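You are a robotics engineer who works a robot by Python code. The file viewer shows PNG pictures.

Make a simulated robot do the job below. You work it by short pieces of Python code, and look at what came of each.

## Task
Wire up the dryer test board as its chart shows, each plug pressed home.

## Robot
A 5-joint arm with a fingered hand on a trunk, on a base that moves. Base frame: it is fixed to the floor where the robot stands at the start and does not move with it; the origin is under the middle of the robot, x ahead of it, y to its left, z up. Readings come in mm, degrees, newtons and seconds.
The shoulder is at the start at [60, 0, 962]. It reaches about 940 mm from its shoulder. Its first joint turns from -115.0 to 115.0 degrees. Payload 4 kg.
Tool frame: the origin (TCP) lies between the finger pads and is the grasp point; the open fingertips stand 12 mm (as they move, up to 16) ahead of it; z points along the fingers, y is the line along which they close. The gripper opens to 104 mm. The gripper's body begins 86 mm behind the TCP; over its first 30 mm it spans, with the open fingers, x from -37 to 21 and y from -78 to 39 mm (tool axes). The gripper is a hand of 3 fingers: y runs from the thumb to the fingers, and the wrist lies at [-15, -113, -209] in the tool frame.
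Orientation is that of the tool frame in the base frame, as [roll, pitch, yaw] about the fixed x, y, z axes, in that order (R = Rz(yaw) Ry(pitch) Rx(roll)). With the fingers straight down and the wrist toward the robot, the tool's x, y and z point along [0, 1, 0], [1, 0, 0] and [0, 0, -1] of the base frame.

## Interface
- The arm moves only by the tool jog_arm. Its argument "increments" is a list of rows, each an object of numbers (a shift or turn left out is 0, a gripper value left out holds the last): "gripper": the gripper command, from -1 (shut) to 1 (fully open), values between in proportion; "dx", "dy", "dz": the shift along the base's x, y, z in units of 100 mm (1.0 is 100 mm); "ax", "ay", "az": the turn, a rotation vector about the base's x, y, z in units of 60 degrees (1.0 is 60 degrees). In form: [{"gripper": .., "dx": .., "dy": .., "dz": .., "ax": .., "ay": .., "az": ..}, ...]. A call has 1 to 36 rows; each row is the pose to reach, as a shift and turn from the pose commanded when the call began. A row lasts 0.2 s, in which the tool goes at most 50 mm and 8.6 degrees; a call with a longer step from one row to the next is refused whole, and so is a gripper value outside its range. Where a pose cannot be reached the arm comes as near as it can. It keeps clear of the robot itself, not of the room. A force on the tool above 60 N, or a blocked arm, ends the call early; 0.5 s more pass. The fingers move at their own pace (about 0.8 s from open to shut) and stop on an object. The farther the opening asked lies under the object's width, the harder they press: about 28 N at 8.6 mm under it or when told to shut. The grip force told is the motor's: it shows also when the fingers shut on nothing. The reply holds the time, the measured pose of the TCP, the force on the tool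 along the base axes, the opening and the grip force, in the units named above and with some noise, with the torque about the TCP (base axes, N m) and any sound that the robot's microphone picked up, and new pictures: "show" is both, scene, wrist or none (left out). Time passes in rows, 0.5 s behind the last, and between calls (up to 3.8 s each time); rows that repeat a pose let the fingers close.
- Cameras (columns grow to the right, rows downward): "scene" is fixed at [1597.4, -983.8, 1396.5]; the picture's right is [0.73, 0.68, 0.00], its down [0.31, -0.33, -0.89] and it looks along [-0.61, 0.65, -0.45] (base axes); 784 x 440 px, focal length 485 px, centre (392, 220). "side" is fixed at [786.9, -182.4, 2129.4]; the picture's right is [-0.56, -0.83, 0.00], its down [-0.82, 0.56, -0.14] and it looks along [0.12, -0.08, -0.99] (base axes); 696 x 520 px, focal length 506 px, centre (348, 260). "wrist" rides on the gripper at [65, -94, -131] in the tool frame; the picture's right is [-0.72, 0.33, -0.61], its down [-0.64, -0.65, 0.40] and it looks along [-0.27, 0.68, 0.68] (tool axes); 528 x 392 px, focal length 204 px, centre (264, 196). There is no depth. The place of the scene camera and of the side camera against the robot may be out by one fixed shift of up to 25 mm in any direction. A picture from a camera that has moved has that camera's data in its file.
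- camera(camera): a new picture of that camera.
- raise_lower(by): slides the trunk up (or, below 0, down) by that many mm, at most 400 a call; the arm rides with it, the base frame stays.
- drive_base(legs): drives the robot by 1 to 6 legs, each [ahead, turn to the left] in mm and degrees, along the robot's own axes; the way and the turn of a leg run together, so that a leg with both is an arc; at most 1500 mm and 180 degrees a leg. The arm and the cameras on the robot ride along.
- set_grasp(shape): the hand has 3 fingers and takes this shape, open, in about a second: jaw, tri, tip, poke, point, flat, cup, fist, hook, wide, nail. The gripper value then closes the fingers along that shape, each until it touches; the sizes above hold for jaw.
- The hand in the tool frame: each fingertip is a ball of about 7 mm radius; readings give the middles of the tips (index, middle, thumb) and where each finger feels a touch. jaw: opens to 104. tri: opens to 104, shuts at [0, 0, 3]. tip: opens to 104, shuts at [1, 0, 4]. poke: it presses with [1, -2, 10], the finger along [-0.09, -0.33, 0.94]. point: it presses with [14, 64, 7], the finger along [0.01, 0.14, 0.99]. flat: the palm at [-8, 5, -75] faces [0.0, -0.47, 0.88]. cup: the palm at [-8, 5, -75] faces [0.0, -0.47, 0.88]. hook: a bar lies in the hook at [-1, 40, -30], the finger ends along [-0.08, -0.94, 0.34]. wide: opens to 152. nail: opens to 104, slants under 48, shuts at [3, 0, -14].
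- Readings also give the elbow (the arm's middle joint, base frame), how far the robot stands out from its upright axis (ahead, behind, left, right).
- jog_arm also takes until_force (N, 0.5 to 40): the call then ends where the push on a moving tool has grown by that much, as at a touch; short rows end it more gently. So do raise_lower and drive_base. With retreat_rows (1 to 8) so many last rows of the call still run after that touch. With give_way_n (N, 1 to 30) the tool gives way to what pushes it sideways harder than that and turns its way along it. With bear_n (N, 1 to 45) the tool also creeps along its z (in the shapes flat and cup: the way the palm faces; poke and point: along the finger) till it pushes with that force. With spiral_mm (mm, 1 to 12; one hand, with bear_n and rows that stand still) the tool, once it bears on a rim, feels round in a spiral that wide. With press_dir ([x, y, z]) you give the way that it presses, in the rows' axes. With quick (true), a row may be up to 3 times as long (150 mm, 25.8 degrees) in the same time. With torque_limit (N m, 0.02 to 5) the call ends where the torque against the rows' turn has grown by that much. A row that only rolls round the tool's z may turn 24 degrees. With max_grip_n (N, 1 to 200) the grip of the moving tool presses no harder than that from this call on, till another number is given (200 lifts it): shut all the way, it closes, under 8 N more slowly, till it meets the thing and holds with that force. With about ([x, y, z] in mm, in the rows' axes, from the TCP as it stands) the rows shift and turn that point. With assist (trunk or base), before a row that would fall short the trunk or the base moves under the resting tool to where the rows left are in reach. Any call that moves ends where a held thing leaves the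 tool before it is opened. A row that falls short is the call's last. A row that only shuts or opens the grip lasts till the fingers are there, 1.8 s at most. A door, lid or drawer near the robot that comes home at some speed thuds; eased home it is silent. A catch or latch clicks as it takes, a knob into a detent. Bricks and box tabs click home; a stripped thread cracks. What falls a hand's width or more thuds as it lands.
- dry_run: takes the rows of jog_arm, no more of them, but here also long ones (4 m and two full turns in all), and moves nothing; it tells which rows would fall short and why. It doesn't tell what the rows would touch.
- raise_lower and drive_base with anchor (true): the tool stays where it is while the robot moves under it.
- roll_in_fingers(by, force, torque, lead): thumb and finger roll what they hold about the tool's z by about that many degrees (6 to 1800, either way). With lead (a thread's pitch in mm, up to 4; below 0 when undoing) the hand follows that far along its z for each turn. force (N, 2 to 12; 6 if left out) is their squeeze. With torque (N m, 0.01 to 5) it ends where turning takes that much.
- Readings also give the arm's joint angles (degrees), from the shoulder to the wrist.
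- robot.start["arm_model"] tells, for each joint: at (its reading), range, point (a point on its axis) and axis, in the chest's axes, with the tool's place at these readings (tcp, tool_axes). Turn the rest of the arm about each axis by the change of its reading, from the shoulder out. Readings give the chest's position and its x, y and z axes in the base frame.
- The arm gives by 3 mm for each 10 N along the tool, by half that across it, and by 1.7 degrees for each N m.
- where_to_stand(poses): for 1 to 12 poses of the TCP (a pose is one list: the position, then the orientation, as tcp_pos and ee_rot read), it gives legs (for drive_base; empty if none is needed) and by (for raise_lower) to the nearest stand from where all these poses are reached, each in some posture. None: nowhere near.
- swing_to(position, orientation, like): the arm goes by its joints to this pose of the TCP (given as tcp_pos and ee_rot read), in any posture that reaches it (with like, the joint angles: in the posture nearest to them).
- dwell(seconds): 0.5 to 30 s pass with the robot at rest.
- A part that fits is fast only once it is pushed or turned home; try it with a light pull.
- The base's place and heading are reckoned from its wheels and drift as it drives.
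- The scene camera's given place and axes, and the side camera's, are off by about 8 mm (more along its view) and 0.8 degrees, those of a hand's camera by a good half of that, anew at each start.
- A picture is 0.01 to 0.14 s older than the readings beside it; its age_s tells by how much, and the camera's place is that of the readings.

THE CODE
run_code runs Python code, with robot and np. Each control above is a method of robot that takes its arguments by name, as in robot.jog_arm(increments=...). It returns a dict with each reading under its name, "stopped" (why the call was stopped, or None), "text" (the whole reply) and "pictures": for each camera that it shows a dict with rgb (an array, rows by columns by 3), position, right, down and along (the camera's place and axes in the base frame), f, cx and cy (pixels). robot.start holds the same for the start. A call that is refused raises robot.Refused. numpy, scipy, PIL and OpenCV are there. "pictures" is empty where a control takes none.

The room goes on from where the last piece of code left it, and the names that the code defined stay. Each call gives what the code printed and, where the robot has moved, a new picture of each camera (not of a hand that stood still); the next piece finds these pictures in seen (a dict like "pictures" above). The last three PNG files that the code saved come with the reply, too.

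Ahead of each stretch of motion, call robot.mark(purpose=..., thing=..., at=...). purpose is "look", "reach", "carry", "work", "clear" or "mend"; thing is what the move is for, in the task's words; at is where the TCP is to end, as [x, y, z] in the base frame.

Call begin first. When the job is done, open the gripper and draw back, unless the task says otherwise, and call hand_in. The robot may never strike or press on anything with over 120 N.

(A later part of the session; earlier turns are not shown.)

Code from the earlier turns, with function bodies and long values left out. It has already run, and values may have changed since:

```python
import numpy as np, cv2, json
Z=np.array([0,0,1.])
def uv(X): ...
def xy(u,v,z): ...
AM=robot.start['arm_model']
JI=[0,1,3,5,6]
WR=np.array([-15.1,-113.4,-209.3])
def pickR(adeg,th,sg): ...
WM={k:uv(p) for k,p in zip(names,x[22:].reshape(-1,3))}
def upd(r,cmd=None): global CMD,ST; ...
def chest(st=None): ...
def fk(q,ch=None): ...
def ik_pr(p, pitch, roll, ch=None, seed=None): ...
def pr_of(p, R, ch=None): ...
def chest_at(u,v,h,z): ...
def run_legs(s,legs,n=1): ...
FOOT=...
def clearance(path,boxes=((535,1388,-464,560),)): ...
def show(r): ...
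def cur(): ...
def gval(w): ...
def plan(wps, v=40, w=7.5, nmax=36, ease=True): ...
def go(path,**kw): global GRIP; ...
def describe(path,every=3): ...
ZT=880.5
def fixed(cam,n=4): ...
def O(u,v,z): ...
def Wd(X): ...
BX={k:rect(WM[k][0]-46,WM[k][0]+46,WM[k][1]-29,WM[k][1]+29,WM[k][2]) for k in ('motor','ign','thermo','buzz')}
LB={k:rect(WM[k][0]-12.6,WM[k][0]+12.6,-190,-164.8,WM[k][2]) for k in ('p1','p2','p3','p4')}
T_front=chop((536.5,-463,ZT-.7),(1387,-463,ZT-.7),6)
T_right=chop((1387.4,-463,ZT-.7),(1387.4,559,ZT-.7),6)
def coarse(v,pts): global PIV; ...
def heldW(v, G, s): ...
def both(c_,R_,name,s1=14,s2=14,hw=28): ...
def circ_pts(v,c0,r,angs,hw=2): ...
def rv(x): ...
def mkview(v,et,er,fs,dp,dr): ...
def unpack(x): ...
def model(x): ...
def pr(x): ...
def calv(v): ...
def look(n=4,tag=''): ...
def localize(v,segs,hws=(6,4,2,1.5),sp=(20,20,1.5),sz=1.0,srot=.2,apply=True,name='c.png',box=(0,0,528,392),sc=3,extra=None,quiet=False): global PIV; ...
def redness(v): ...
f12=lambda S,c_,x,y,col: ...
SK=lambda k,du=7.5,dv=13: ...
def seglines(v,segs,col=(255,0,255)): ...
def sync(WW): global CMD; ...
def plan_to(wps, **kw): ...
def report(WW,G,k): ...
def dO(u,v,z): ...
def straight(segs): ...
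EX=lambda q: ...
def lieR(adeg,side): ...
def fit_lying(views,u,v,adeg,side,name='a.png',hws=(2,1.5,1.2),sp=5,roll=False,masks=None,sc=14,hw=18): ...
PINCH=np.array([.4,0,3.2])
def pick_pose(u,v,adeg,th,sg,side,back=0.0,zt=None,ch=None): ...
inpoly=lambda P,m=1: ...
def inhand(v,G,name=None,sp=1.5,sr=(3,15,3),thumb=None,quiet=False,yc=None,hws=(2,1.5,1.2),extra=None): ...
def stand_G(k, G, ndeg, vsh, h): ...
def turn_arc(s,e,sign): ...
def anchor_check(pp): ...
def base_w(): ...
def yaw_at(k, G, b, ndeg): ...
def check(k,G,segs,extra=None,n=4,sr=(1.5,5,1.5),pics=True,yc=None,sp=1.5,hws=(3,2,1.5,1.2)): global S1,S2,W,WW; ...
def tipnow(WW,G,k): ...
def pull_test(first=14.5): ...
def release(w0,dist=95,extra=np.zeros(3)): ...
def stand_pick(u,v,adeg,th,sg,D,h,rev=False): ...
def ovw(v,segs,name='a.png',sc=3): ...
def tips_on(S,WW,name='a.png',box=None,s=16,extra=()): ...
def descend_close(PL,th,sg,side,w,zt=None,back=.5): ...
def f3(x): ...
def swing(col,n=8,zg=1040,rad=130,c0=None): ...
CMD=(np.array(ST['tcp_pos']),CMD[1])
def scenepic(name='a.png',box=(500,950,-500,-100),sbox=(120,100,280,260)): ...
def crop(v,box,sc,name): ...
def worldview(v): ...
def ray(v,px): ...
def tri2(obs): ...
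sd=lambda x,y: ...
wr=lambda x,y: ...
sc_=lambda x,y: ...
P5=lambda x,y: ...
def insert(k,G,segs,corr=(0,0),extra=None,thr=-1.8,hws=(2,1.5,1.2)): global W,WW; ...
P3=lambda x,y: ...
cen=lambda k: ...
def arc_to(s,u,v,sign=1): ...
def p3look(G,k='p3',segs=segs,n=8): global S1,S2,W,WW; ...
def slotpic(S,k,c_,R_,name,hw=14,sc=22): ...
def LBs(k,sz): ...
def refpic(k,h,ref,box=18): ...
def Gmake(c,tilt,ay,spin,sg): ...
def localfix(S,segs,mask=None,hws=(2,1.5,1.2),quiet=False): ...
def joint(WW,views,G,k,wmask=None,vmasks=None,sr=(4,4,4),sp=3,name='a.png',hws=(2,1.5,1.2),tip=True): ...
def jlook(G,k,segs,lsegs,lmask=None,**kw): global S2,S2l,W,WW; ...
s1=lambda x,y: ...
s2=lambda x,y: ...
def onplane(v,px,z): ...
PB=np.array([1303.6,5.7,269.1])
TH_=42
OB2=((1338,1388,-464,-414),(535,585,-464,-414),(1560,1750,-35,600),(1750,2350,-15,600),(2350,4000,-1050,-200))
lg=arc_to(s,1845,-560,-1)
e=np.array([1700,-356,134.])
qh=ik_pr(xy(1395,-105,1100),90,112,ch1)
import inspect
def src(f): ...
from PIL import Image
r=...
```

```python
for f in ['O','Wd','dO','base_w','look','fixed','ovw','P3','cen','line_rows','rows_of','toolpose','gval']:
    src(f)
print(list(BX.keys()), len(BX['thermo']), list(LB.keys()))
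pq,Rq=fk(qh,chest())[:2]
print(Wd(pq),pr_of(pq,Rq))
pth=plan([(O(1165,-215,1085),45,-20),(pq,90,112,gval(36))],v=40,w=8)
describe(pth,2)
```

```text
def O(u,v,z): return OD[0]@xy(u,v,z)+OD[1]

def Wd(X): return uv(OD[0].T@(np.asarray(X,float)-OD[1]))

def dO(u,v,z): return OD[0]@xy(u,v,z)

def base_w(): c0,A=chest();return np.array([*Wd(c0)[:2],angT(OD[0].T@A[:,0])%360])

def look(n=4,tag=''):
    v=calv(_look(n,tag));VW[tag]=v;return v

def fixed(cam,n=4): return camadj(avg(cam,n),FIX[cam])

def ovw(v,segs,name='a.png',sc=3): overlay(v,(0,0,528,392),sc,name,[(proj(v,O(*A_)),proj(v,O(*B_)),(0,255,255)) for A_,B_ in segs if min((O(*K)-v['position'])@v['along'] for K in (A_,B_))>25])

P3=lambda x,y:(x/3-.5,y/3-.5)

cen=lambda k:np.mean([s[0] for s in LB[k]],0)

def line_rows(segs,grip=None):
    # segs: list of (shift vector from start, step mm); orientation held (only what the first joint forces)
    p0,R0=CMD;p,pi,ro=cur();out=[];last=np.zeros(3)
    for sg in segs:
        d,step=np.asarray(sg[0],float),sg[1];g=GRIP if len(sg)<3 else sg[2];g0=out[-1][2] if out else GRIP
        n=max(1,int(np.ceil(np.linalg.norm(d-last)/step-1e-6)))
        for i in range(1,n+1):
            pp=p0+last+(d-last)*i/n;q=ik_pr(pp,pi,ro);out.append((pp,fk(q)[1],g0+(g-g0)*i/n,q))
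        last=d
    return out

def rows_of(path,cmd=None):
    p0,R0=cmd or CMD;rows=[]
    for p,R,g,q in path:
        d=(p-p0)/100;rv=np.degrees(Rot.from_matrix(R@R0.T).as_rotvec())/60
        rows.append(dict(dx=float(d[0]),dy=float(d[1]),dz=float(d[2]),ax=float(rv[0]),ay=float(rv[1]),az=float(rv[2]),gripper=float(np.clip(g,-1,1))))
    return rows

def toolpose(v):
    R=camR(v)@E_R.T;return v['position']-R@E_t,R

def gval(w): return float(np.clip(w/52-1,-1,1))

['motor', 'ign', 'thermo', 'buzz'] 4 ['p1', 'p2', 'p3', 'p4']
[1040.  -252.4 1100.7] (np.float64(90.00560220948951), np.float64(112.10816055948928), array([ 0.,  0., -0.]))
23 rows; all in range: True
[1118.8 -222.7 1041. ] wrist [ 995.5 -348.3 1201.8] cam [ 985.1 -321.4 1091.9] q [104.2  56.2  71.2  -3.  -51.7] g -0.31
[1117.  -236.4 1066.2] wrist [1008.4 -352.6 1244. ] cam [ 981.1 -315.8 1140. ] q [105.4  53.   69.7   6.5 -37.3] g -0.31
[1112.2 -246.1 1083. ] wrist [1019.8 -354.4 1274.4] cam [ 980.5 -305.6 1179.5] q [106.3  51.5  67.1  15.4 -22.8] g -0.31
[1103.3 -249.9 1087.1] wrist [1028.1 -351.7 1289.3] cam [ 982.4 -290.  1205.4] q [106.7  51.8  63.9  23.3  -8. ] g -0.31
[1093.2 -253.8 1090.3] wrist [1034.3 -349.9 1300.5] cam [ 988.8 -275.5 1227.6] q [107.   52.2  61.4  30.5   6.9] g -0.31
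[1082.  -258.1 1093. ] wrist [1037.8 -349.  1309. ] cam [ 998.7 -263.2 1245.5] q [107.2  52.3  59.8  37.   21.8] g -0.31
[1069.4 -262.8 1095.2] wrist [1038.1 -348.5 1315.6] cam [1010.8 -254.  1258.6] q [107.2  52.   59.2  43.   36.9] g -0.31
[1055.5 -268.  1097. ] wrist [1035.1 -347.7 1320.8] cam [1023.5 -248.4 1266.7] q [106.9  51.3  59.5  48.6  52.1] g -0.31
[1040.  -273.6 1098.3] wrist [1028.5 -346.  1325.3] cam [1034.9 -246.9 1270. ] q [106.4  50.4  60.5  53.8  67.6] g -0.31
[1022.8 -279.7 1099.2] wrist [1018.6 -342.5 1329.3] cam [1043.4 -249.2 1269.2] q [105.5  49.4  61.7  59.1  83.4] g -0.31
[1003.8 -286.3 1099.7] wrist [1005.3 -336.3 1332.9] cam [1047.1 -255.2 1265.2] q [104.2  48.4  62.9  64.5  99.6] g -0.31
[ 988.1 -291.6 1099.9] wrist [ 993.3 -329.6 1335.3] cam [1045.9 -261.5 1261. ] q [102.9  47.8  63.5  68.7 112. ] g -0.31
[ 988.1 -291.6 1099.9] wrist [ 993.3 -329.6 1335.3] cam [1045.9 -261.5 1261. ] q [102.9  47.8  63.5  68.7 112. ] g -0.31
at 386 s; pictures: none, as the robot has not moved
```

```python
b0=base_w();pp=run_legs(b0,lg,12);c0,A0=chest()
loc=A0.T@(pq-c0);wl=A0.T@(pq+Rq@WR-c0)
for u,v,h in pp:
    c_,s_=np.cos(np.radians(h)),np.sin(np.radians(h));M=np.array([[c_,-s_],[s_,c_]])
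    print(np.round([u,v,h]),'tcp',np.round(M@loc[:2]+[u,v]),'wrist',np.round(M@wl[:2]+[u,v]))
print(clearance(run_legs(b0,lg,60),OB2),clearance(run_legs(b0,lg,60)))
lg2=turn_arc(pp[-1],e,1);print(lg2,clearance(run_legs(pp[-1],lg2,40),OB2))
print(FOOT.round())
```

```text
[ 788. -833.  159.] tcp [1074. -260.] wrist [1081. -298.]
[ 889. -866.  165.] tcp [1108. -264.] wrist [1119. -301.]
[ 993. -887.  172.] tcp [1142. -264.] wrist [1158. -300.]
[1098. -896.  178.] tcp [1177. -261.] wrist [1196. -294.]
[1204. -893.  185.] tcp [1210. -253.] wrist [1233. -284.]
[1309. -878.  191.] tcp [1243. -242.] wrist [1269. -270.]
[1411. -852.  198.] tcp [1274. -227.] wrist [1303. -251.]
[1510. -814.  204.] tcp [1303. -208.] wrist [1335. -230.]
[1604. -765.  211.] tcp [1330. -187.] wrist [1364. -204.]
[1692. -706.  217.] tcp [1354. -162.] wrist [1390. -176.]
[1773. -637.  224.] tcp [1376. -135.] wrist [1413. -145.]
[1845. -560.  230.] tcp [1394. -106.] wrist [1432. -111.]
42.76643279781065 -1.5550649837931019
[[0, -113.31648749851632], [251.22309055778516, 17.190764604205555]] 28.521263680813256
[[ 290.    0.]
 [ 289.   25.]
 [ 286.   50.]
 [ 280.   75.]
 [ 273.   99.]
 [ 263.  123.]
 [ 251.  145.]
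 [ 238.  166.]
 [ 222.  186.]
 [ 205.  205.]
 [ 186.  222.]
 [ 166.  238.]
 [ 145.  251.]
 [ 123.  263.]
 [  99.  273.]
 [  75.  280.]
 [  50.  286.]
 [  25.  289.]
 [   0.  290.]
 [ -25.  289.]
 [ -50.  286.]
 [ -75.  280.]
 [ -99.  273.]
 [-123.  263.]
 [-145.  251.]
 [-166.  238.]
 [-186.  222.]
 [-205.  205.]
 [-222.  186.]
 [-238.  166.]
 [-251.  145.]
 [-263.  123.]
 [-273.   99.]
 [-280.   75.]
 [-286.   50.]
 [-289.   25.]
 [-290.    0.]
 [-289.  -25.]
 [-286.  -50.]
 [-280.  -75.]
 [-273.  -99.]
 [-263. -123.]
 [-251. -145.]
 [-238. -166.]
 [-222. -186.]
 [-205. -205.]
 [-186. -222.]
 [-166. -238.]
 [-145. -251.]
 [-123. -263.]
 [ -99. -273.]
 [ -75. -280.]
 [ -50. -286.]
 [ -25. -289.]
 [  -0. -290.]
 [  25. -289.]
 [  50. -286.]
 [  75. -280.]
 [  99. -273.]
 [ 123. -263.]
 [ 145. -251.]
 [ 166. -238.]
 [ 186. -222.]
 [ 205. -205.]
 [ 222. -186.]
 [ 238. -166.]
 [ 251. -145.]
 [ 263. -123.]
 [ 273.  -99.]
 [ 280.  -75.]
 [ 286.  -50.]
 [ 289.  -25.]
 [-100. -326.]
 [-100.  326.]
 [ -75. -326.]
 [ -75.  326.]
 [ -50. -326.]
 [ -50.  326.]
 [ -25. -326.]
 [ -25.  326.]
 [   0. -326.]
 [   0.  326.]
 [  25. -326.]
 [  25.  326.]
 [  50. -326.]
 [  50.  326.]
 [  75. -326.]
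 [  75.  326.]
 [ 100. -326.]
 [ 100.  326.]]
at 386 s; pictures: none, as the robot has not moved
```

```python
THING='blue lead'
robot.mark(purpose='reach',thing='blue lead (near plug)',at=[float(k) for k in O(1303.6,5.7,892)])
pth=plan([(O(1150,-215,1085),48,-15),(pq,90,112,gval(36))],v=40,w=8.2)
r=go(pth)
lg=arc_to(base_w(),1845,-560,-1);print(lg)
r=robot.drive_base(legs=lg);upd(r);show(r);print(base_w(),Wd(CMD[0]))
W=look(4,'b1');ovw(W,T_right+T_front+BX['buzz']+BX['thermo'],'a.png')
```

```text
stopped: None | t 391.3 | tcp(uv) [ 988.5 -292.  1101. ] rot [-142.9, -0.2, 9.3] F [-1.3, -0.2, -0.5] M [0.04, -0.03, -0.03] w 33.8 f 0.0
   q [103.0, 47.7, 0.0, 63.8, 0.0, 68.2, 112.1] base [ 671.7 -847.9  155.7] chest z 1229.5 tips [[-0.1, 25.1, 3.6], [-8.5, -3.4, -48.6], [0.4, -25.0, 2.3]] {"joints allow a turn about the tool's z of": [0.0, 0.0]}
   cmd-meas [-0.4  0.5 -1.1] [-0.2  0.1  0.2]
[[-1271.2608311035297, 77.7566026065121]]
stopped: None | t 397.7 | tcp(uv) [1358.1 -129.9 1099.5] rot [-142.8, -0.2, 87.5] F [-0.2, 0.3, -0.7] M [0.03, 0.0, -0.02] w 33.8 f 0.0
   q [103.0, 47.8, 0.0, 63.6, 0.0, 68.4, 112.0] base [1837.9 -555.2 -126.3] chest z 1229.2 tips [[-0.1, 25.1, 3.6], [-8.5, -3.4, -48.6], [0.4, -25.0, 2.3]] {'cut short': 'leg 1'}
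[1872.9 -565.   230.3] [1418.8 -112.5 1100.4]
at 398 s; pictures: scene, wrist, side, a.png
```

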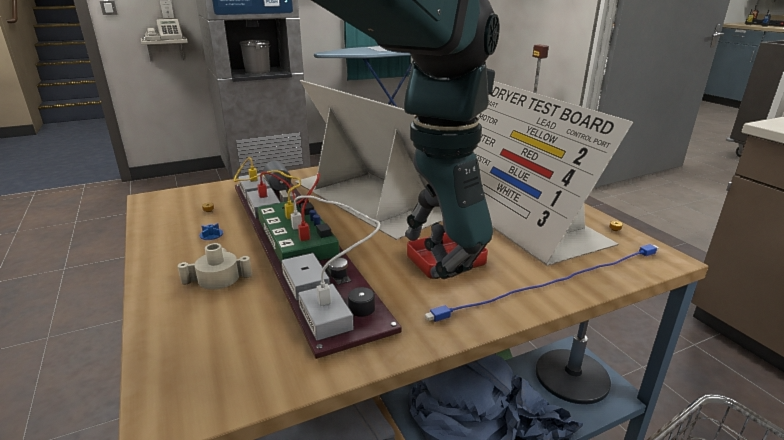

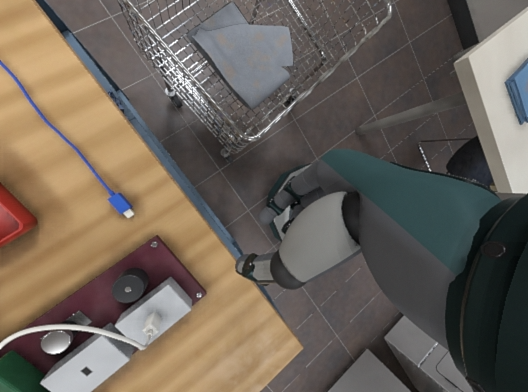

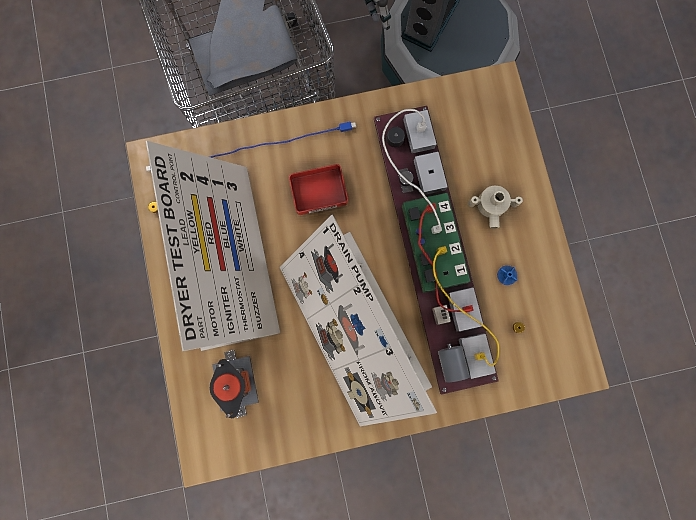

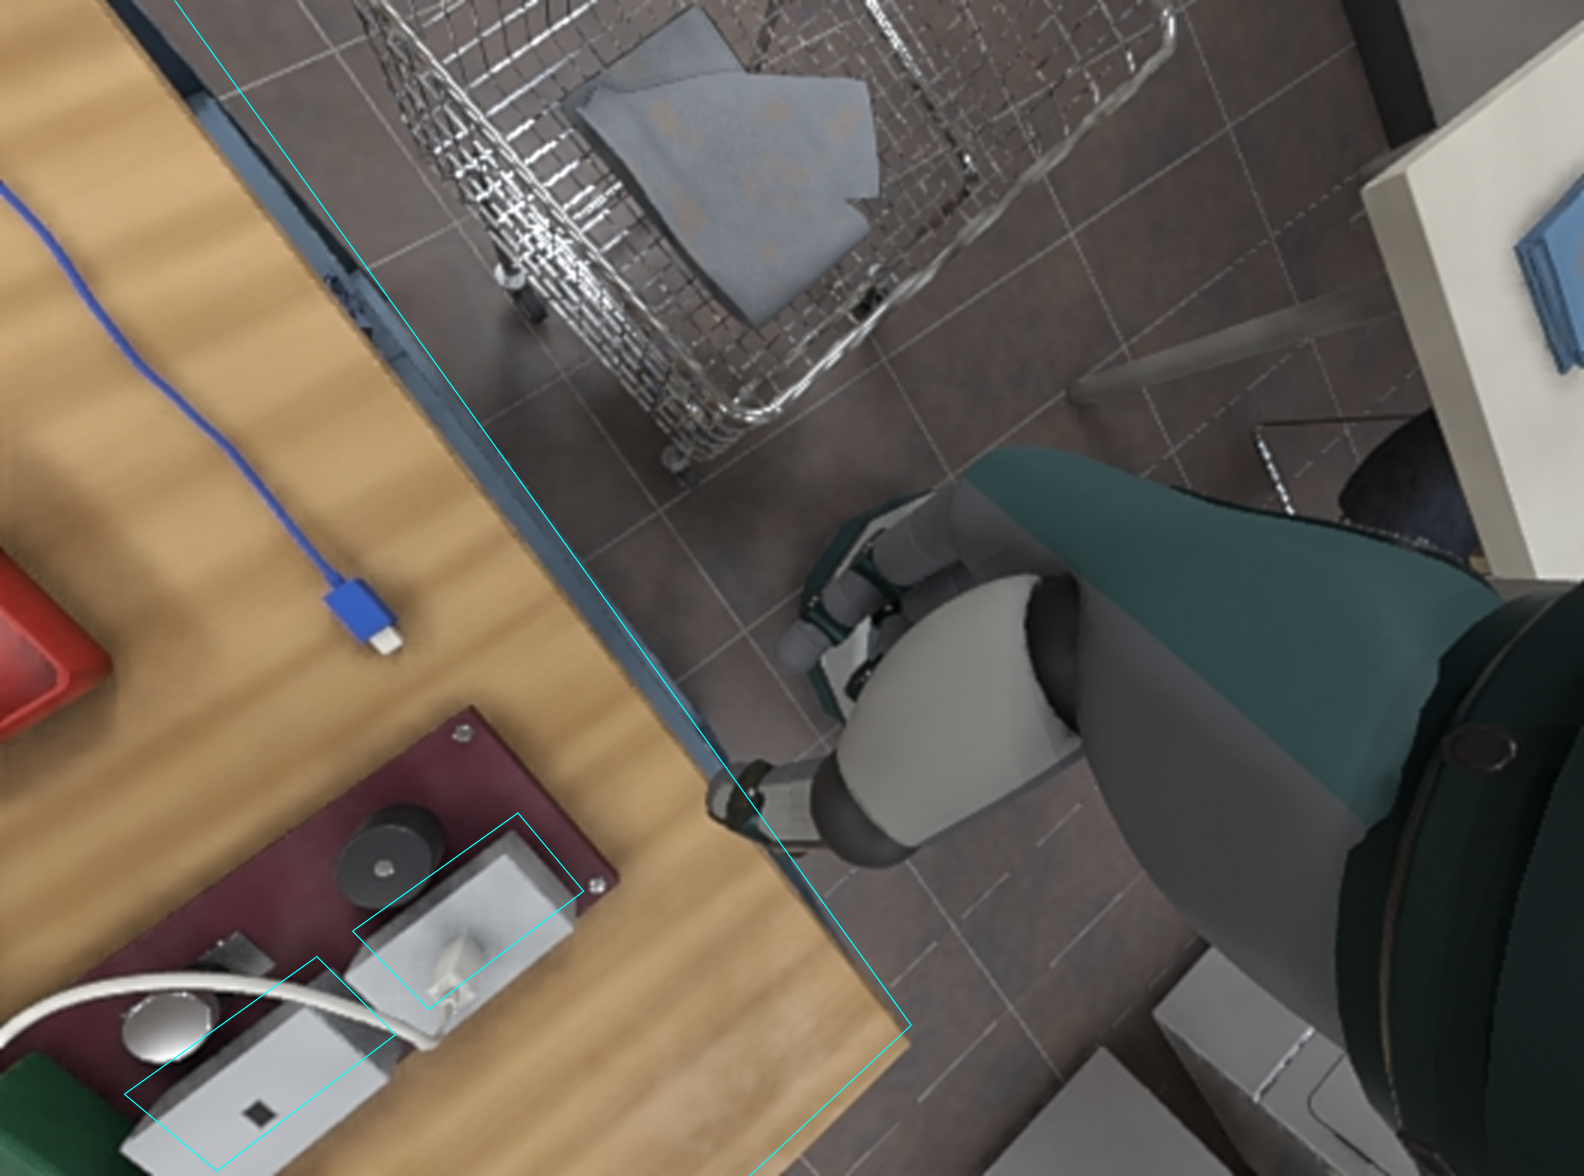

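```python
coarse(W,[((1387.4,-463,879.8),P3(908,1043)),(WM['thermo'],P3(259,1113)),((1303.6,5.7,892),P3(361,610))])
segs=T_right+T_front+BX['buzz']+BX['thermo']
WW=localize(W,segs,hws=(3,2,1.5,1.2),sp=(6,6,1.0),sz=2)
print(base_w(),Wd(CMD[0]))
x,c_,R_=fit_lying([WW],*PB[:3],False,name='a.png')
for px in [(680,470),(520,305),(760,405),(1165,40),(1075,395),(870,300)]:
    print(px,uv(onplane(WW,P3(*px),0)),uv(onplane(WW,P3(*px),40)))
```

```text
coarse [-17.6 -10.7   1.4] 0.8687991431674849
localize [1.13, 0.12, 0.2, 0.06, 0.21, -0.24, -0.01] sd [0.25, 0.19, 0.2, 0.4] rms 0.22 352
[1877.5 -568.2  228.8] [1436.  -103.3 1100.4]
lying [1303.2    6.3  269.8    0.4   -0.7    0.4] sd [0.2 0.1 0.6 0.5 0.4 0.5] rms 0.26 93
(680, 470) [1637.4    5.9    0. ] [1630.7    4.6   40. ]
(520, 305) [1565.2  411.2    0. ] [1560.7  397.1   40. ]
(760, 405) [1855.4   26.2    0. ] [1841.8   24.2   40. ]
(1165, 40) [3259.2  223.8    0. ] [3201.2  215.6   40. ]
(1075, 395) [2559.6 -366.3    0. ] [2523.7 -355.9   40. ]
(870, 300) [2197.6   83.7    0. ] [2173.2   79.9   40. ]
at 398 s; pictures: c.png, a.png
```

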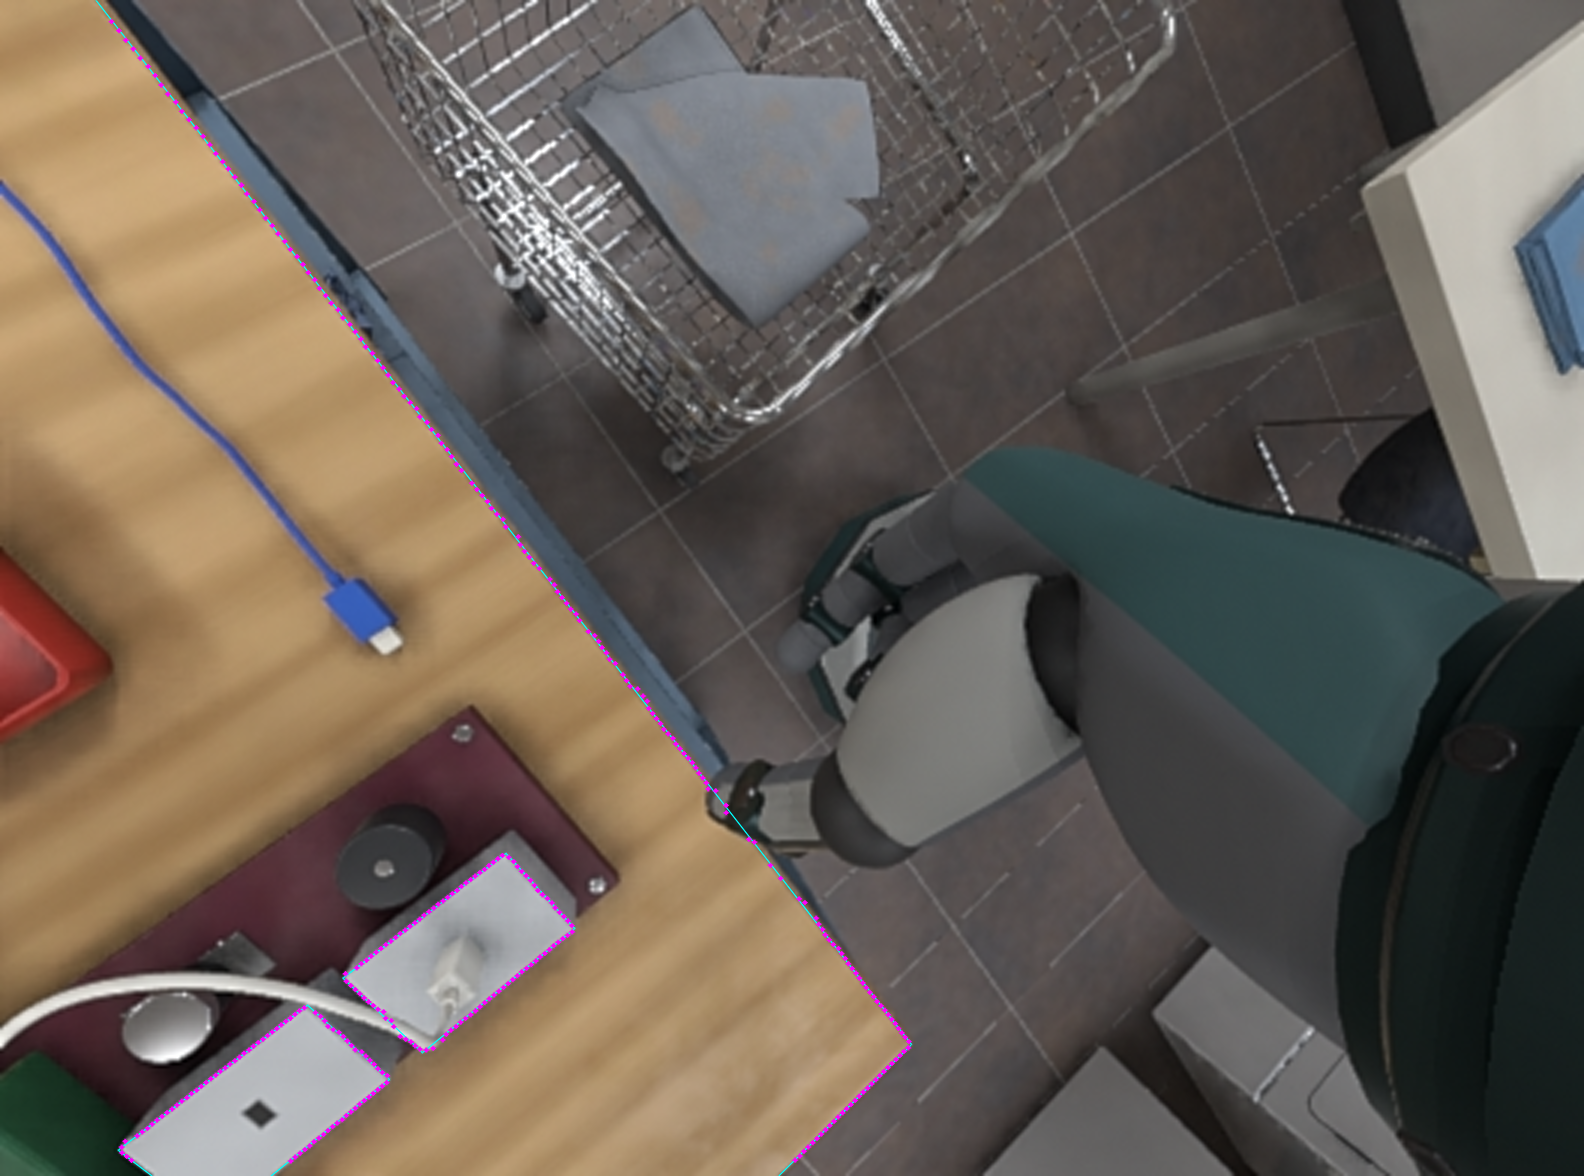

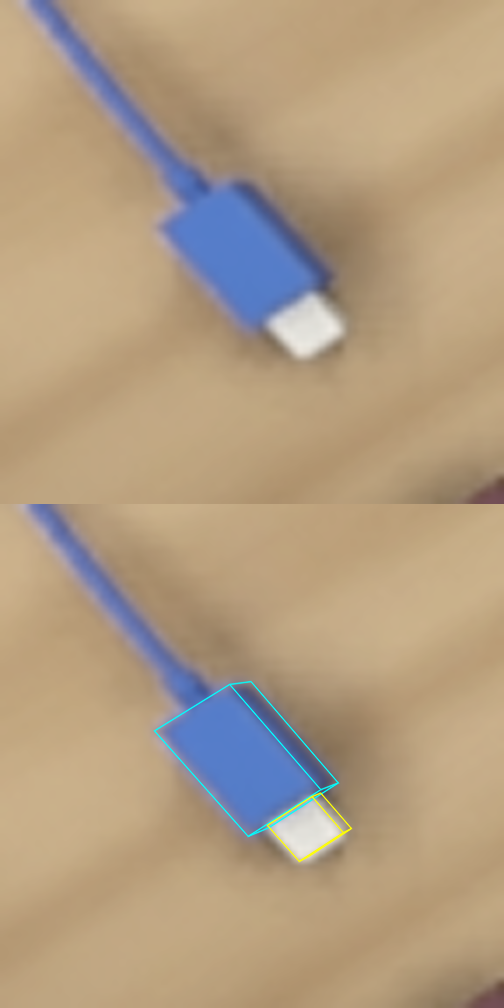

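```python
PB=x.copy();b0=base_w();print(AM['range'])
def pickq(e,th,z=1230,dz=0):
    ch=chest_at(*e,z);R=pickR(PB[2],th,1);p=xy(PB[0],PB[1],ZT+8.3+dz)-R@PINCH;pi,ro,er=pr_of(p,R,ch);q=ik_pr(p,pi,ro,ch);return pi,ro,er,q
for e_ in [(1700,-356,134),(1695,-356,134),(1690,-352,134),(1700,-350,134),(1705,-360,134)]:
    lg2=turn_arc(b0,np.array(e_,float),1);pp=run_legs(b0,lg2,30)
    print(e_,np.round(lg2),'clear leg',clearance(pp,OB2[:1]).round(),'cart',clearance(pp,OB2[2:]).round());anchor_check(pp)
    for th in (38,42):
        for z in (1230,1130):
            pi,ro,er,q=pickq(e_,th,z);print('   ',th,z,round(pi,1),round(ro,1),er.round(1),None if q is None else q[JI].round(1))
```

```text
[[-112.0, 112.0], [-18.0, 155.0], [0.0, 0.0], [2.0, 147.0], [0.0, 0.0], [-115.0, 115.0], [-172.0, 172.0]]
(1700, -356, 134) [[   0. -103.]
 [ 277.    8.]] clear leg 29.0 cart 31.0
wrist distance 293.0 626.0 joint 1 -100.0 6.0
    38 1230 140.9 124.7 [-1.6  1.6 -3.1] [ -1.6  79.   49.7 102.2 124.7]
    38 1130 140.9 124.7 [-1.6  1.6 -3.1] [ -1.6  66.2  57.8 106.9 124.7]
    42 1230 143.6 122.3 [-0.9  0.9 -1.9] [ -1.4  82.5  43.9 107.1 122.3]
    42 1130 143.6 122.3 [-0.9  0.9 -1.9] [ -1.4  69.   53.7 110.9 122.3]
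(1695, -356, 134) [[   0. -101.]
 [ 280.    7.]] clear leg 24.0 cart 31.0
wrist distance 290.0 626.0 joint 1 -100.0 4.0
    38 1230 140.9 124.5 [-1.7  1.7 -3.4] [ -1.2  78.2  51.5 101.2 124.5]
    38 1130 140.9 124.5 [-1.7  1.7 -3.4] [ -1.2  65.4  59.4 106.1 124.5]
    42 1230 143.6 122.0 [-1.   1.  -2.2] [ -1.   81.5  46.  106.  122. ]
    42 1130 143.6 122.0 [-1.   1.  -2.2] [ -1.   68.2  55.4 110.  122. ]
(1690, -352, 134) [[   0. -101.]
 [ 286.    6.]] clear leg 21.0 cart 27.0
wrist distance 284.0 626.0 joint 1 -100.0 4.0
    38 1230 140.9 124.4 [-1.8  1.8 -3.4] [ -1.1  76.8  54.4  99.6 124.4]
    38 1130 140.9 124.4 [-1.8  1.8 -3.4] [ -1.1  64.2  61.9 104.8 124.4]
    42 1230 143.6 122.0 [-1.   1.  -2.2] [ -0.9  80.   49.3 104.3 122. ]
    42 1130 143.6 122.0 [-1.   1.  -2.2] [ -0.9  66.8  58.1 108.6 122. ]
(1700, -350, 134) [[   0. -105.]
 [ 282.   10.]] clear leg 31.0 cart 25.0
wrist distance 289.0 626.0 joint 1 -100.0 8.0
    38 1230 140.9 125.0 [-1.4  1.4 -2.8] [ -2.1  78.1  51.6 101.2 125. ]
    38 1130 140.9 125.0 [-1.4  1.4 -2.8] [ -2.1  65.4  59.5 106.  125. ]
    42 1230 143.6 122.6 [-0.7  0.7 -1.5] [ -2.   81.4  46.2 105.9 122.6]
    42 1130 143.6 122.6 [-0.7  0.7 -1.5] [ -2.   68.1  55.5 110.  122.6]
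(1705, -360, 134) [[   0. -103.]
 [ 271.    9.]] clear leg 32.0 cart 35.0
wrist distance 299.0 626.0 joint 1 -100.0 7.0
    38 1230 140.9 124.8 [-1.6  1.5 -3.1] [ -1.7  80.6  46.4 103.9 124.8]
    38 1130 140.9 124.8 [-1.6  1.5 -3.1] [ -1.7  67.6  55.1 108.3 124.8]
    42 1230 143.6 122.3 [-0.8  0.8 -1.8] [ -1.5  84.4  40.  109.2 122.3]
    42 1130 143.6 122.3 [-0.8  0.8 -1.8] [ -1.5  70.5  50.6 112.4 122.3]
at 398 s; pictures: none, as the robot has not moved
```

```python
e=np.array([1704,-359,134.]);lg2=turn_arc(b0,e,1);print(lg2)
r=robot.drive_base(legs=lg2,anchor=True);upd(r);show(r);print(base_w(),Wd(CMD[0]),cur()[1:])
W=look(4,'b2');ovw(W,T_right+T_front+BX['buzz']+BX['thermo'],'a.png')
```

```text
[[0, -103.4161835149453], [272.0689415052765, 8.652943645519528]]
stopped: None | t 417.8 | tcp(uv) [1377.1 -114.1 1099.3] rot [-142.7, -0.4, 85.2] F [0.7, -1.8, 0.1] M [0.01, 0.01, -0.01] w 33.8 f 0.0
   q [6.0, -4.5, 0.0, 142.0, 0.0, 42.1, 116.0] base [1648.4 -363.6  138.6] chest z 1229.8 tips [[-0.1, 25.1, 3.6], [-8.5, -3.4, -48.6], [0.4, -25.0, 2.3]] {}
[1705.1 -361.1  133.7] [1456.3  -89.3 1100.2] (np.float64(89.49274037834472), np.float64(115.9411099805977))
at 418 s; pictures: scene, wrist, side, a.png
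```

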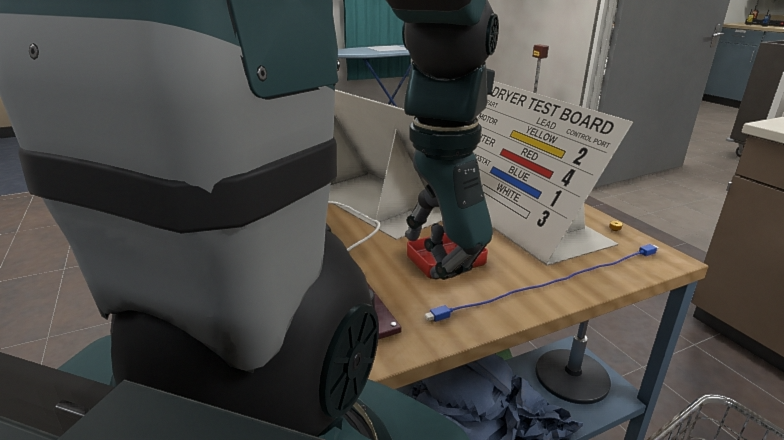

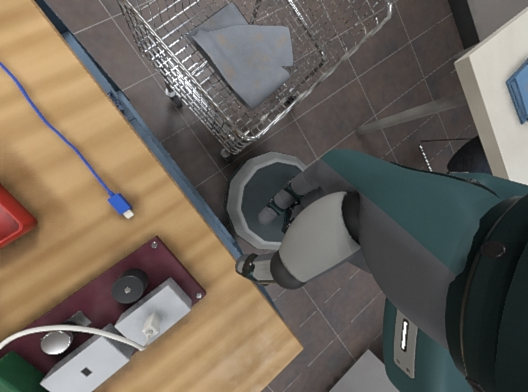

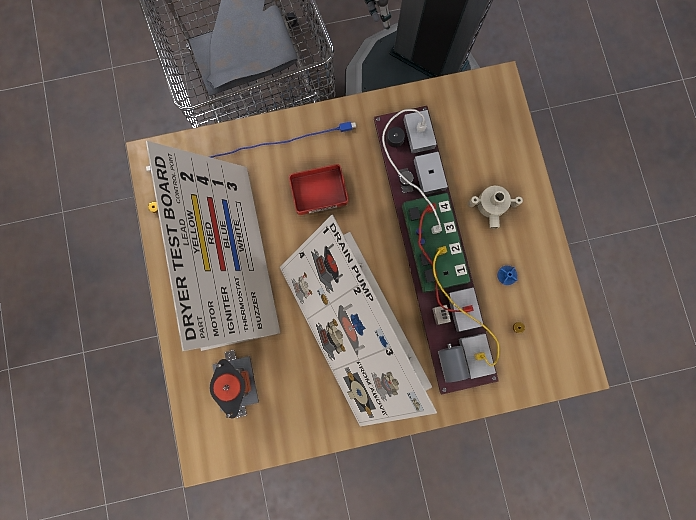

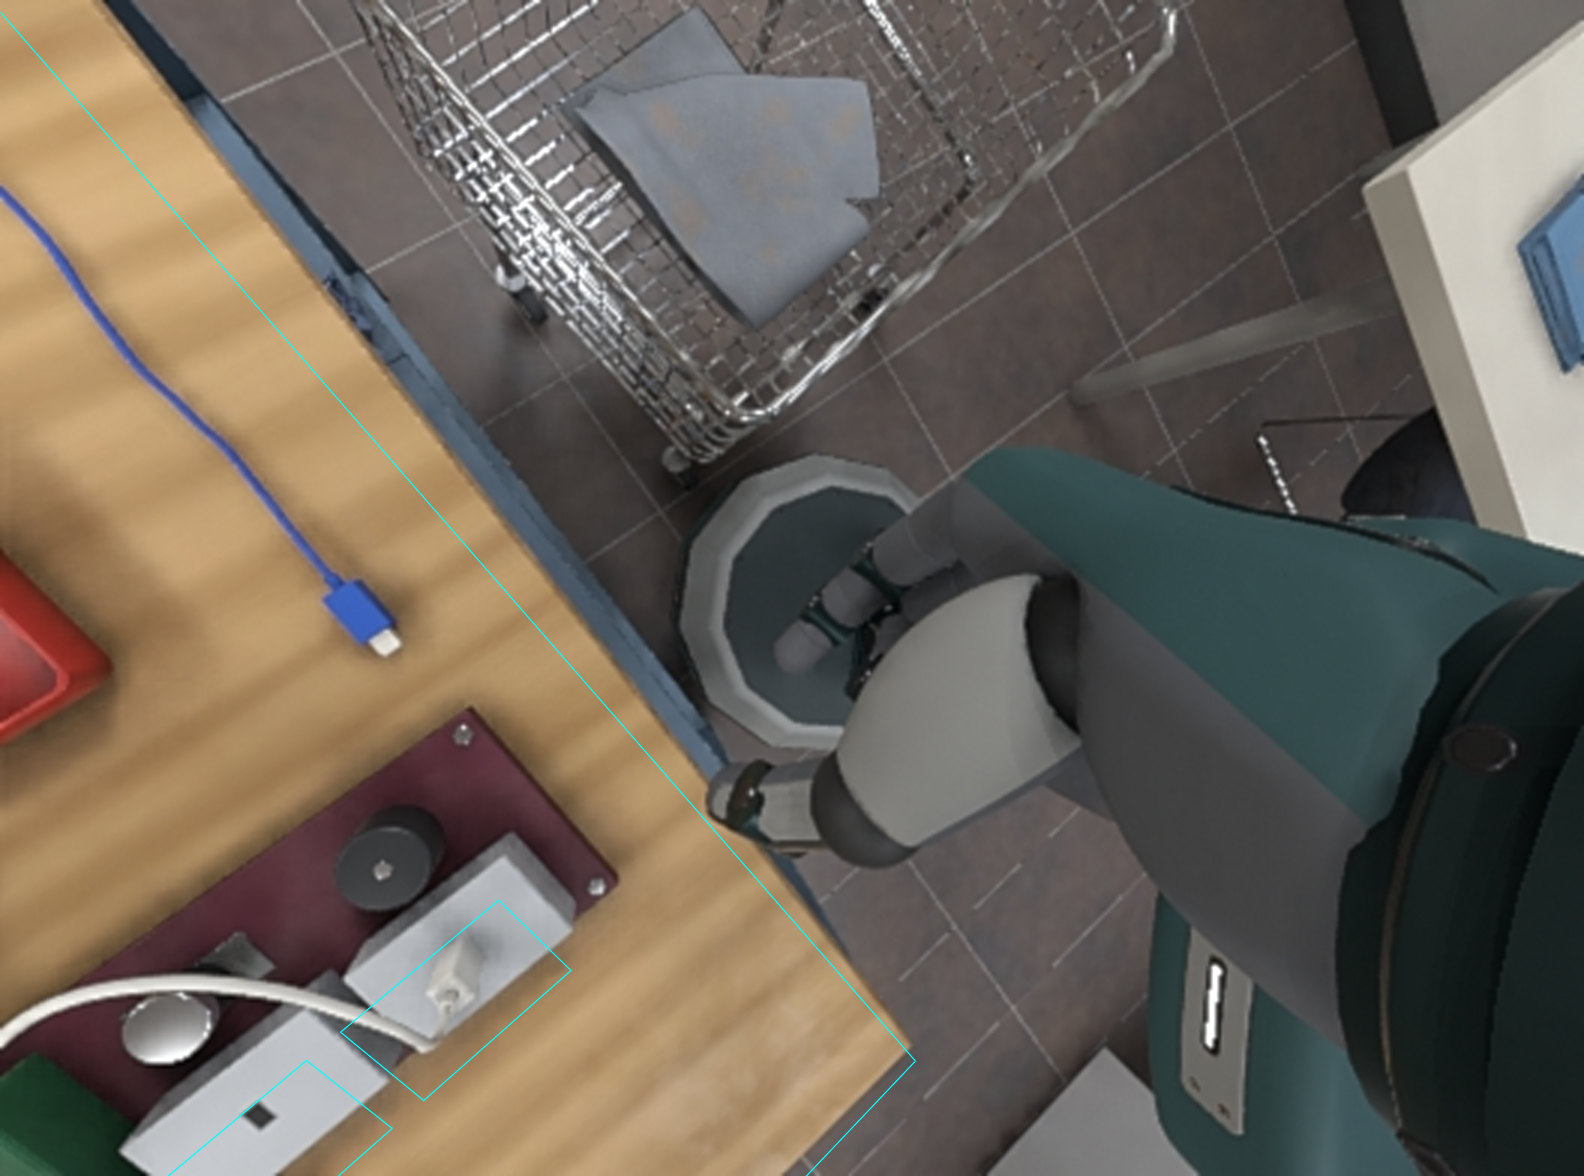

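```python
coarse(W,[((1387.4,-463,879.8),P3(908,1046)),(WM['thermo'],P3(259,1115)),((1303.3,6.1,892),P3(361,612))])
WW=localize(W,segs,hws=(3,2,1.5,1.2),sp=(6,6,1.5),sz=2,name=None)
print(base_w(),Wd(CMD[0]))
for th in (38,40,42):
    p,pi,ro,er=pick_pose(*PB[:3],th,1,False,zt=ZT+8.3,back=.5);q=ik_pr(p,pi,ro);R=fk(q)[1]
    print(th,pi,ro,er,q[JI],'cam',Wd(p+R@np.array([65,-94,-131.])),'wrist',Wd(p+R@WR),'pts',[Wd(k).round().tolist() for k in fk(q)[2]] if len(fk(q))>2 else None)
    for dz in (20,60,125): print('     ',dz,ik_pr(p+dz*Z,pi,ro)[JI])
```

```text
coarse [18.6 12.2 -2.5] 1.4694393196409645
localize [-0.08, 0.74, 0.32, 0.22, 0.22, -0.11, -0.01] sd [0.25, 0.18, 0.2, 0.39] rms 0.21 369
[1696.1 -363.8  135.8] [1437.2 -101.5 1100.2]
38 140.83336906515026 123.9502230780039 [-2.1  1.9 -3.9] [  1.5  79.8  48.3 102.8 124. ] cam [1221.3  148.9  953.1] wrist [1205.   139.2 1065.2] pts [[1653.0, -322.0, 1131.0], [1653.0, -322.0, 1231.0], [1415.0, -78.0, 1254.0], [1204.0, 138.0, 1065.0], [1242.0, 99.0, 1021.0]]
      20 [  1.5  76.8  50.7 103.3 124. ]
      60 [  1.5  71.5  54.3 105.  124. ]
      125 [  1.5  64.2  57.6 109.1 124. ]
40 142.1668423827755 122.75340306487573 [-1.7  1.6 -3.3] [  1.6  81.5  45.4 105.3 122.8] cam [1219.4  149.7  948.8] wrist [1202.7  142.9 1061. ] pts [[1653.0, -322.0, 1131.0], [1653.0, -322.0, 1231.0], [1415.0, -77.0, 1244.0], [1202.0, 142.0, 1061.0], [1240.0, 102.0, 1018.0]]
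      20 [  1.6  78.5  48.  105.7 122.8]
      60 [  1.6  73.   52.  107.1 122.8]
      125 [  1.6  65.5  55.6 111.1 122.8]
42 143.5180311396353 121.54213209817806 [-1.3  1.2 -2.7] [  1.7  83.4  42.2 107.9 121.5] cam [1217.6  150.4  944.3] wrist [1200.4  146.7 1056.6] pts [[1653.0, -322.0, 1131.0], [1653.0, -322.0, 1231.0], [1415.0, -77.0, 1233.0], [1199.0, 146.0, 1057.0], [1239.0, 105.0, 1015.0]]
      20 [  1.7  80.2  45.1 108.2 121.5]
      60 [  1.7  74.6  49.5 109.4 121.5]
      125 [  1.7  67.   53.5 113.1 121.5]
at 418 s; pictures: none, as the robot has not moved
```

```python
S1=fixed('side',4);S2=fixed('scene',4)
for px in [(334,215),(436,413),(147,141),(182,350)]: print(px,uv(onplane(S1,px,1147)))
for px in [(279,267),(248,166)]: print(px,uv(onplane(S1,px,ZT)))
TH_=40;p,pi,ro,er=pick_pose(*PB[:3],TH_,1,False,zt=ZT+8.3,back=.5)
pth=plan([(p+dO(30,-25,110),122,120),(p+45*Z,pi,ro,gval(33))],v=32,w=6);describe(pth,2)
```

```text
(334, 215) [1027.3   91.2 1147. ]
(436, 413) [ 621.1  -12.4 1147. ]
(147, 141) [1255.5  422.1 1147. ]
(182, 350) [ 836.4  425.2 1147. ]
(279, 267) [991.6 244.1 880.5]
(248, 166) [1260.3  269.2  880.5]
11 rows; all in range: True
[1366.9 -106.6 1092.4] wrist [1400.  -105.3 1328.7] cam [1348.3  -39.4 1251.7] q [  5.7  -0.3 138.8  43.4 116.2] g -0.31
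[1327.2  -77.3 1062.7] wrist [1331.2  -46.4 1299.2] cam [1289.4    8.7 1208.9] q [  4.1  16.2 123.4  52.2 117.4] g -0.31
[1292.2  -51.4 1029.8] wrist [1264.1    9.4 1258.7] cam [1235.7   52.4 1157.4] q [  3.   31.9 106.2  64.5 118.8] g -0.31
[1266.3  -32.1  996.3] wrist [1207.2   56.3 1209.8] cam [1194.3   86.6 1101. ] q [  2.3  46.7  88.5  78.2 120.2] g -0.31
[1247.4  -17.9  961.9] wrist [1159.7   95.2 1152.7] cam [1163.4  112.5 1040.4] q [  1.8  62.   68.7  93.4 121.6] g -0.33
[1238.   -10.7  935.6] wrist [1131.   118.7 1105.1] cam [1147.4  126.3  992.9] q [  1.6  75.   50.7 106.5 122.8] g -0.37
[1238.   -10.7  935.6] wrist [1131.   118.7 1105.1] cam [1147.4  126.3  992.9] q [  1.6  75.   50.7 106.5 122.8] g -0.37
at 418 s; pictures: none, as the robot has not moved
```

```python
robot.mark(purpose='reach',thing='blue lead (near plug)',at=[float(k) for k in p])
r=go(pth,)
W=look(4,'b3');ovw(W,T_right+T_front+BX['buzz']+BX['thermo'],'a.png')
S2=fixed('scene',4);crop(S2,(360,140,560,350),5,'b.png')
```

```text
stopped: None | t 420.5 | tcp(uv) [1238.3  -10.5  935.8] rot [-178.0, 41.8, 69.1] F [0.4, -0.6, 0.2] M [-0.02, -0.02, -0.01] w 32.0 f 0.1
   q [1.7, 75.3, 0.0, 50.1, 0.0, 107.0, 122.6] base [1648.6 -363.7  138.5] chest z 1229.8 tips [[-0.1, 24.5, 4.0], [-8.5, -3.4, -48.6], [0.4, -25.0, 2.3]] {"joints allow a turn about the tool's z of": [0.0, 0.0]}
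   cmd-meas [-0.3 -0.1 -0.2] [0.2 0.1 0.1]
at 421 s; pictures: scene, wrist, side, a.png, b.png
```

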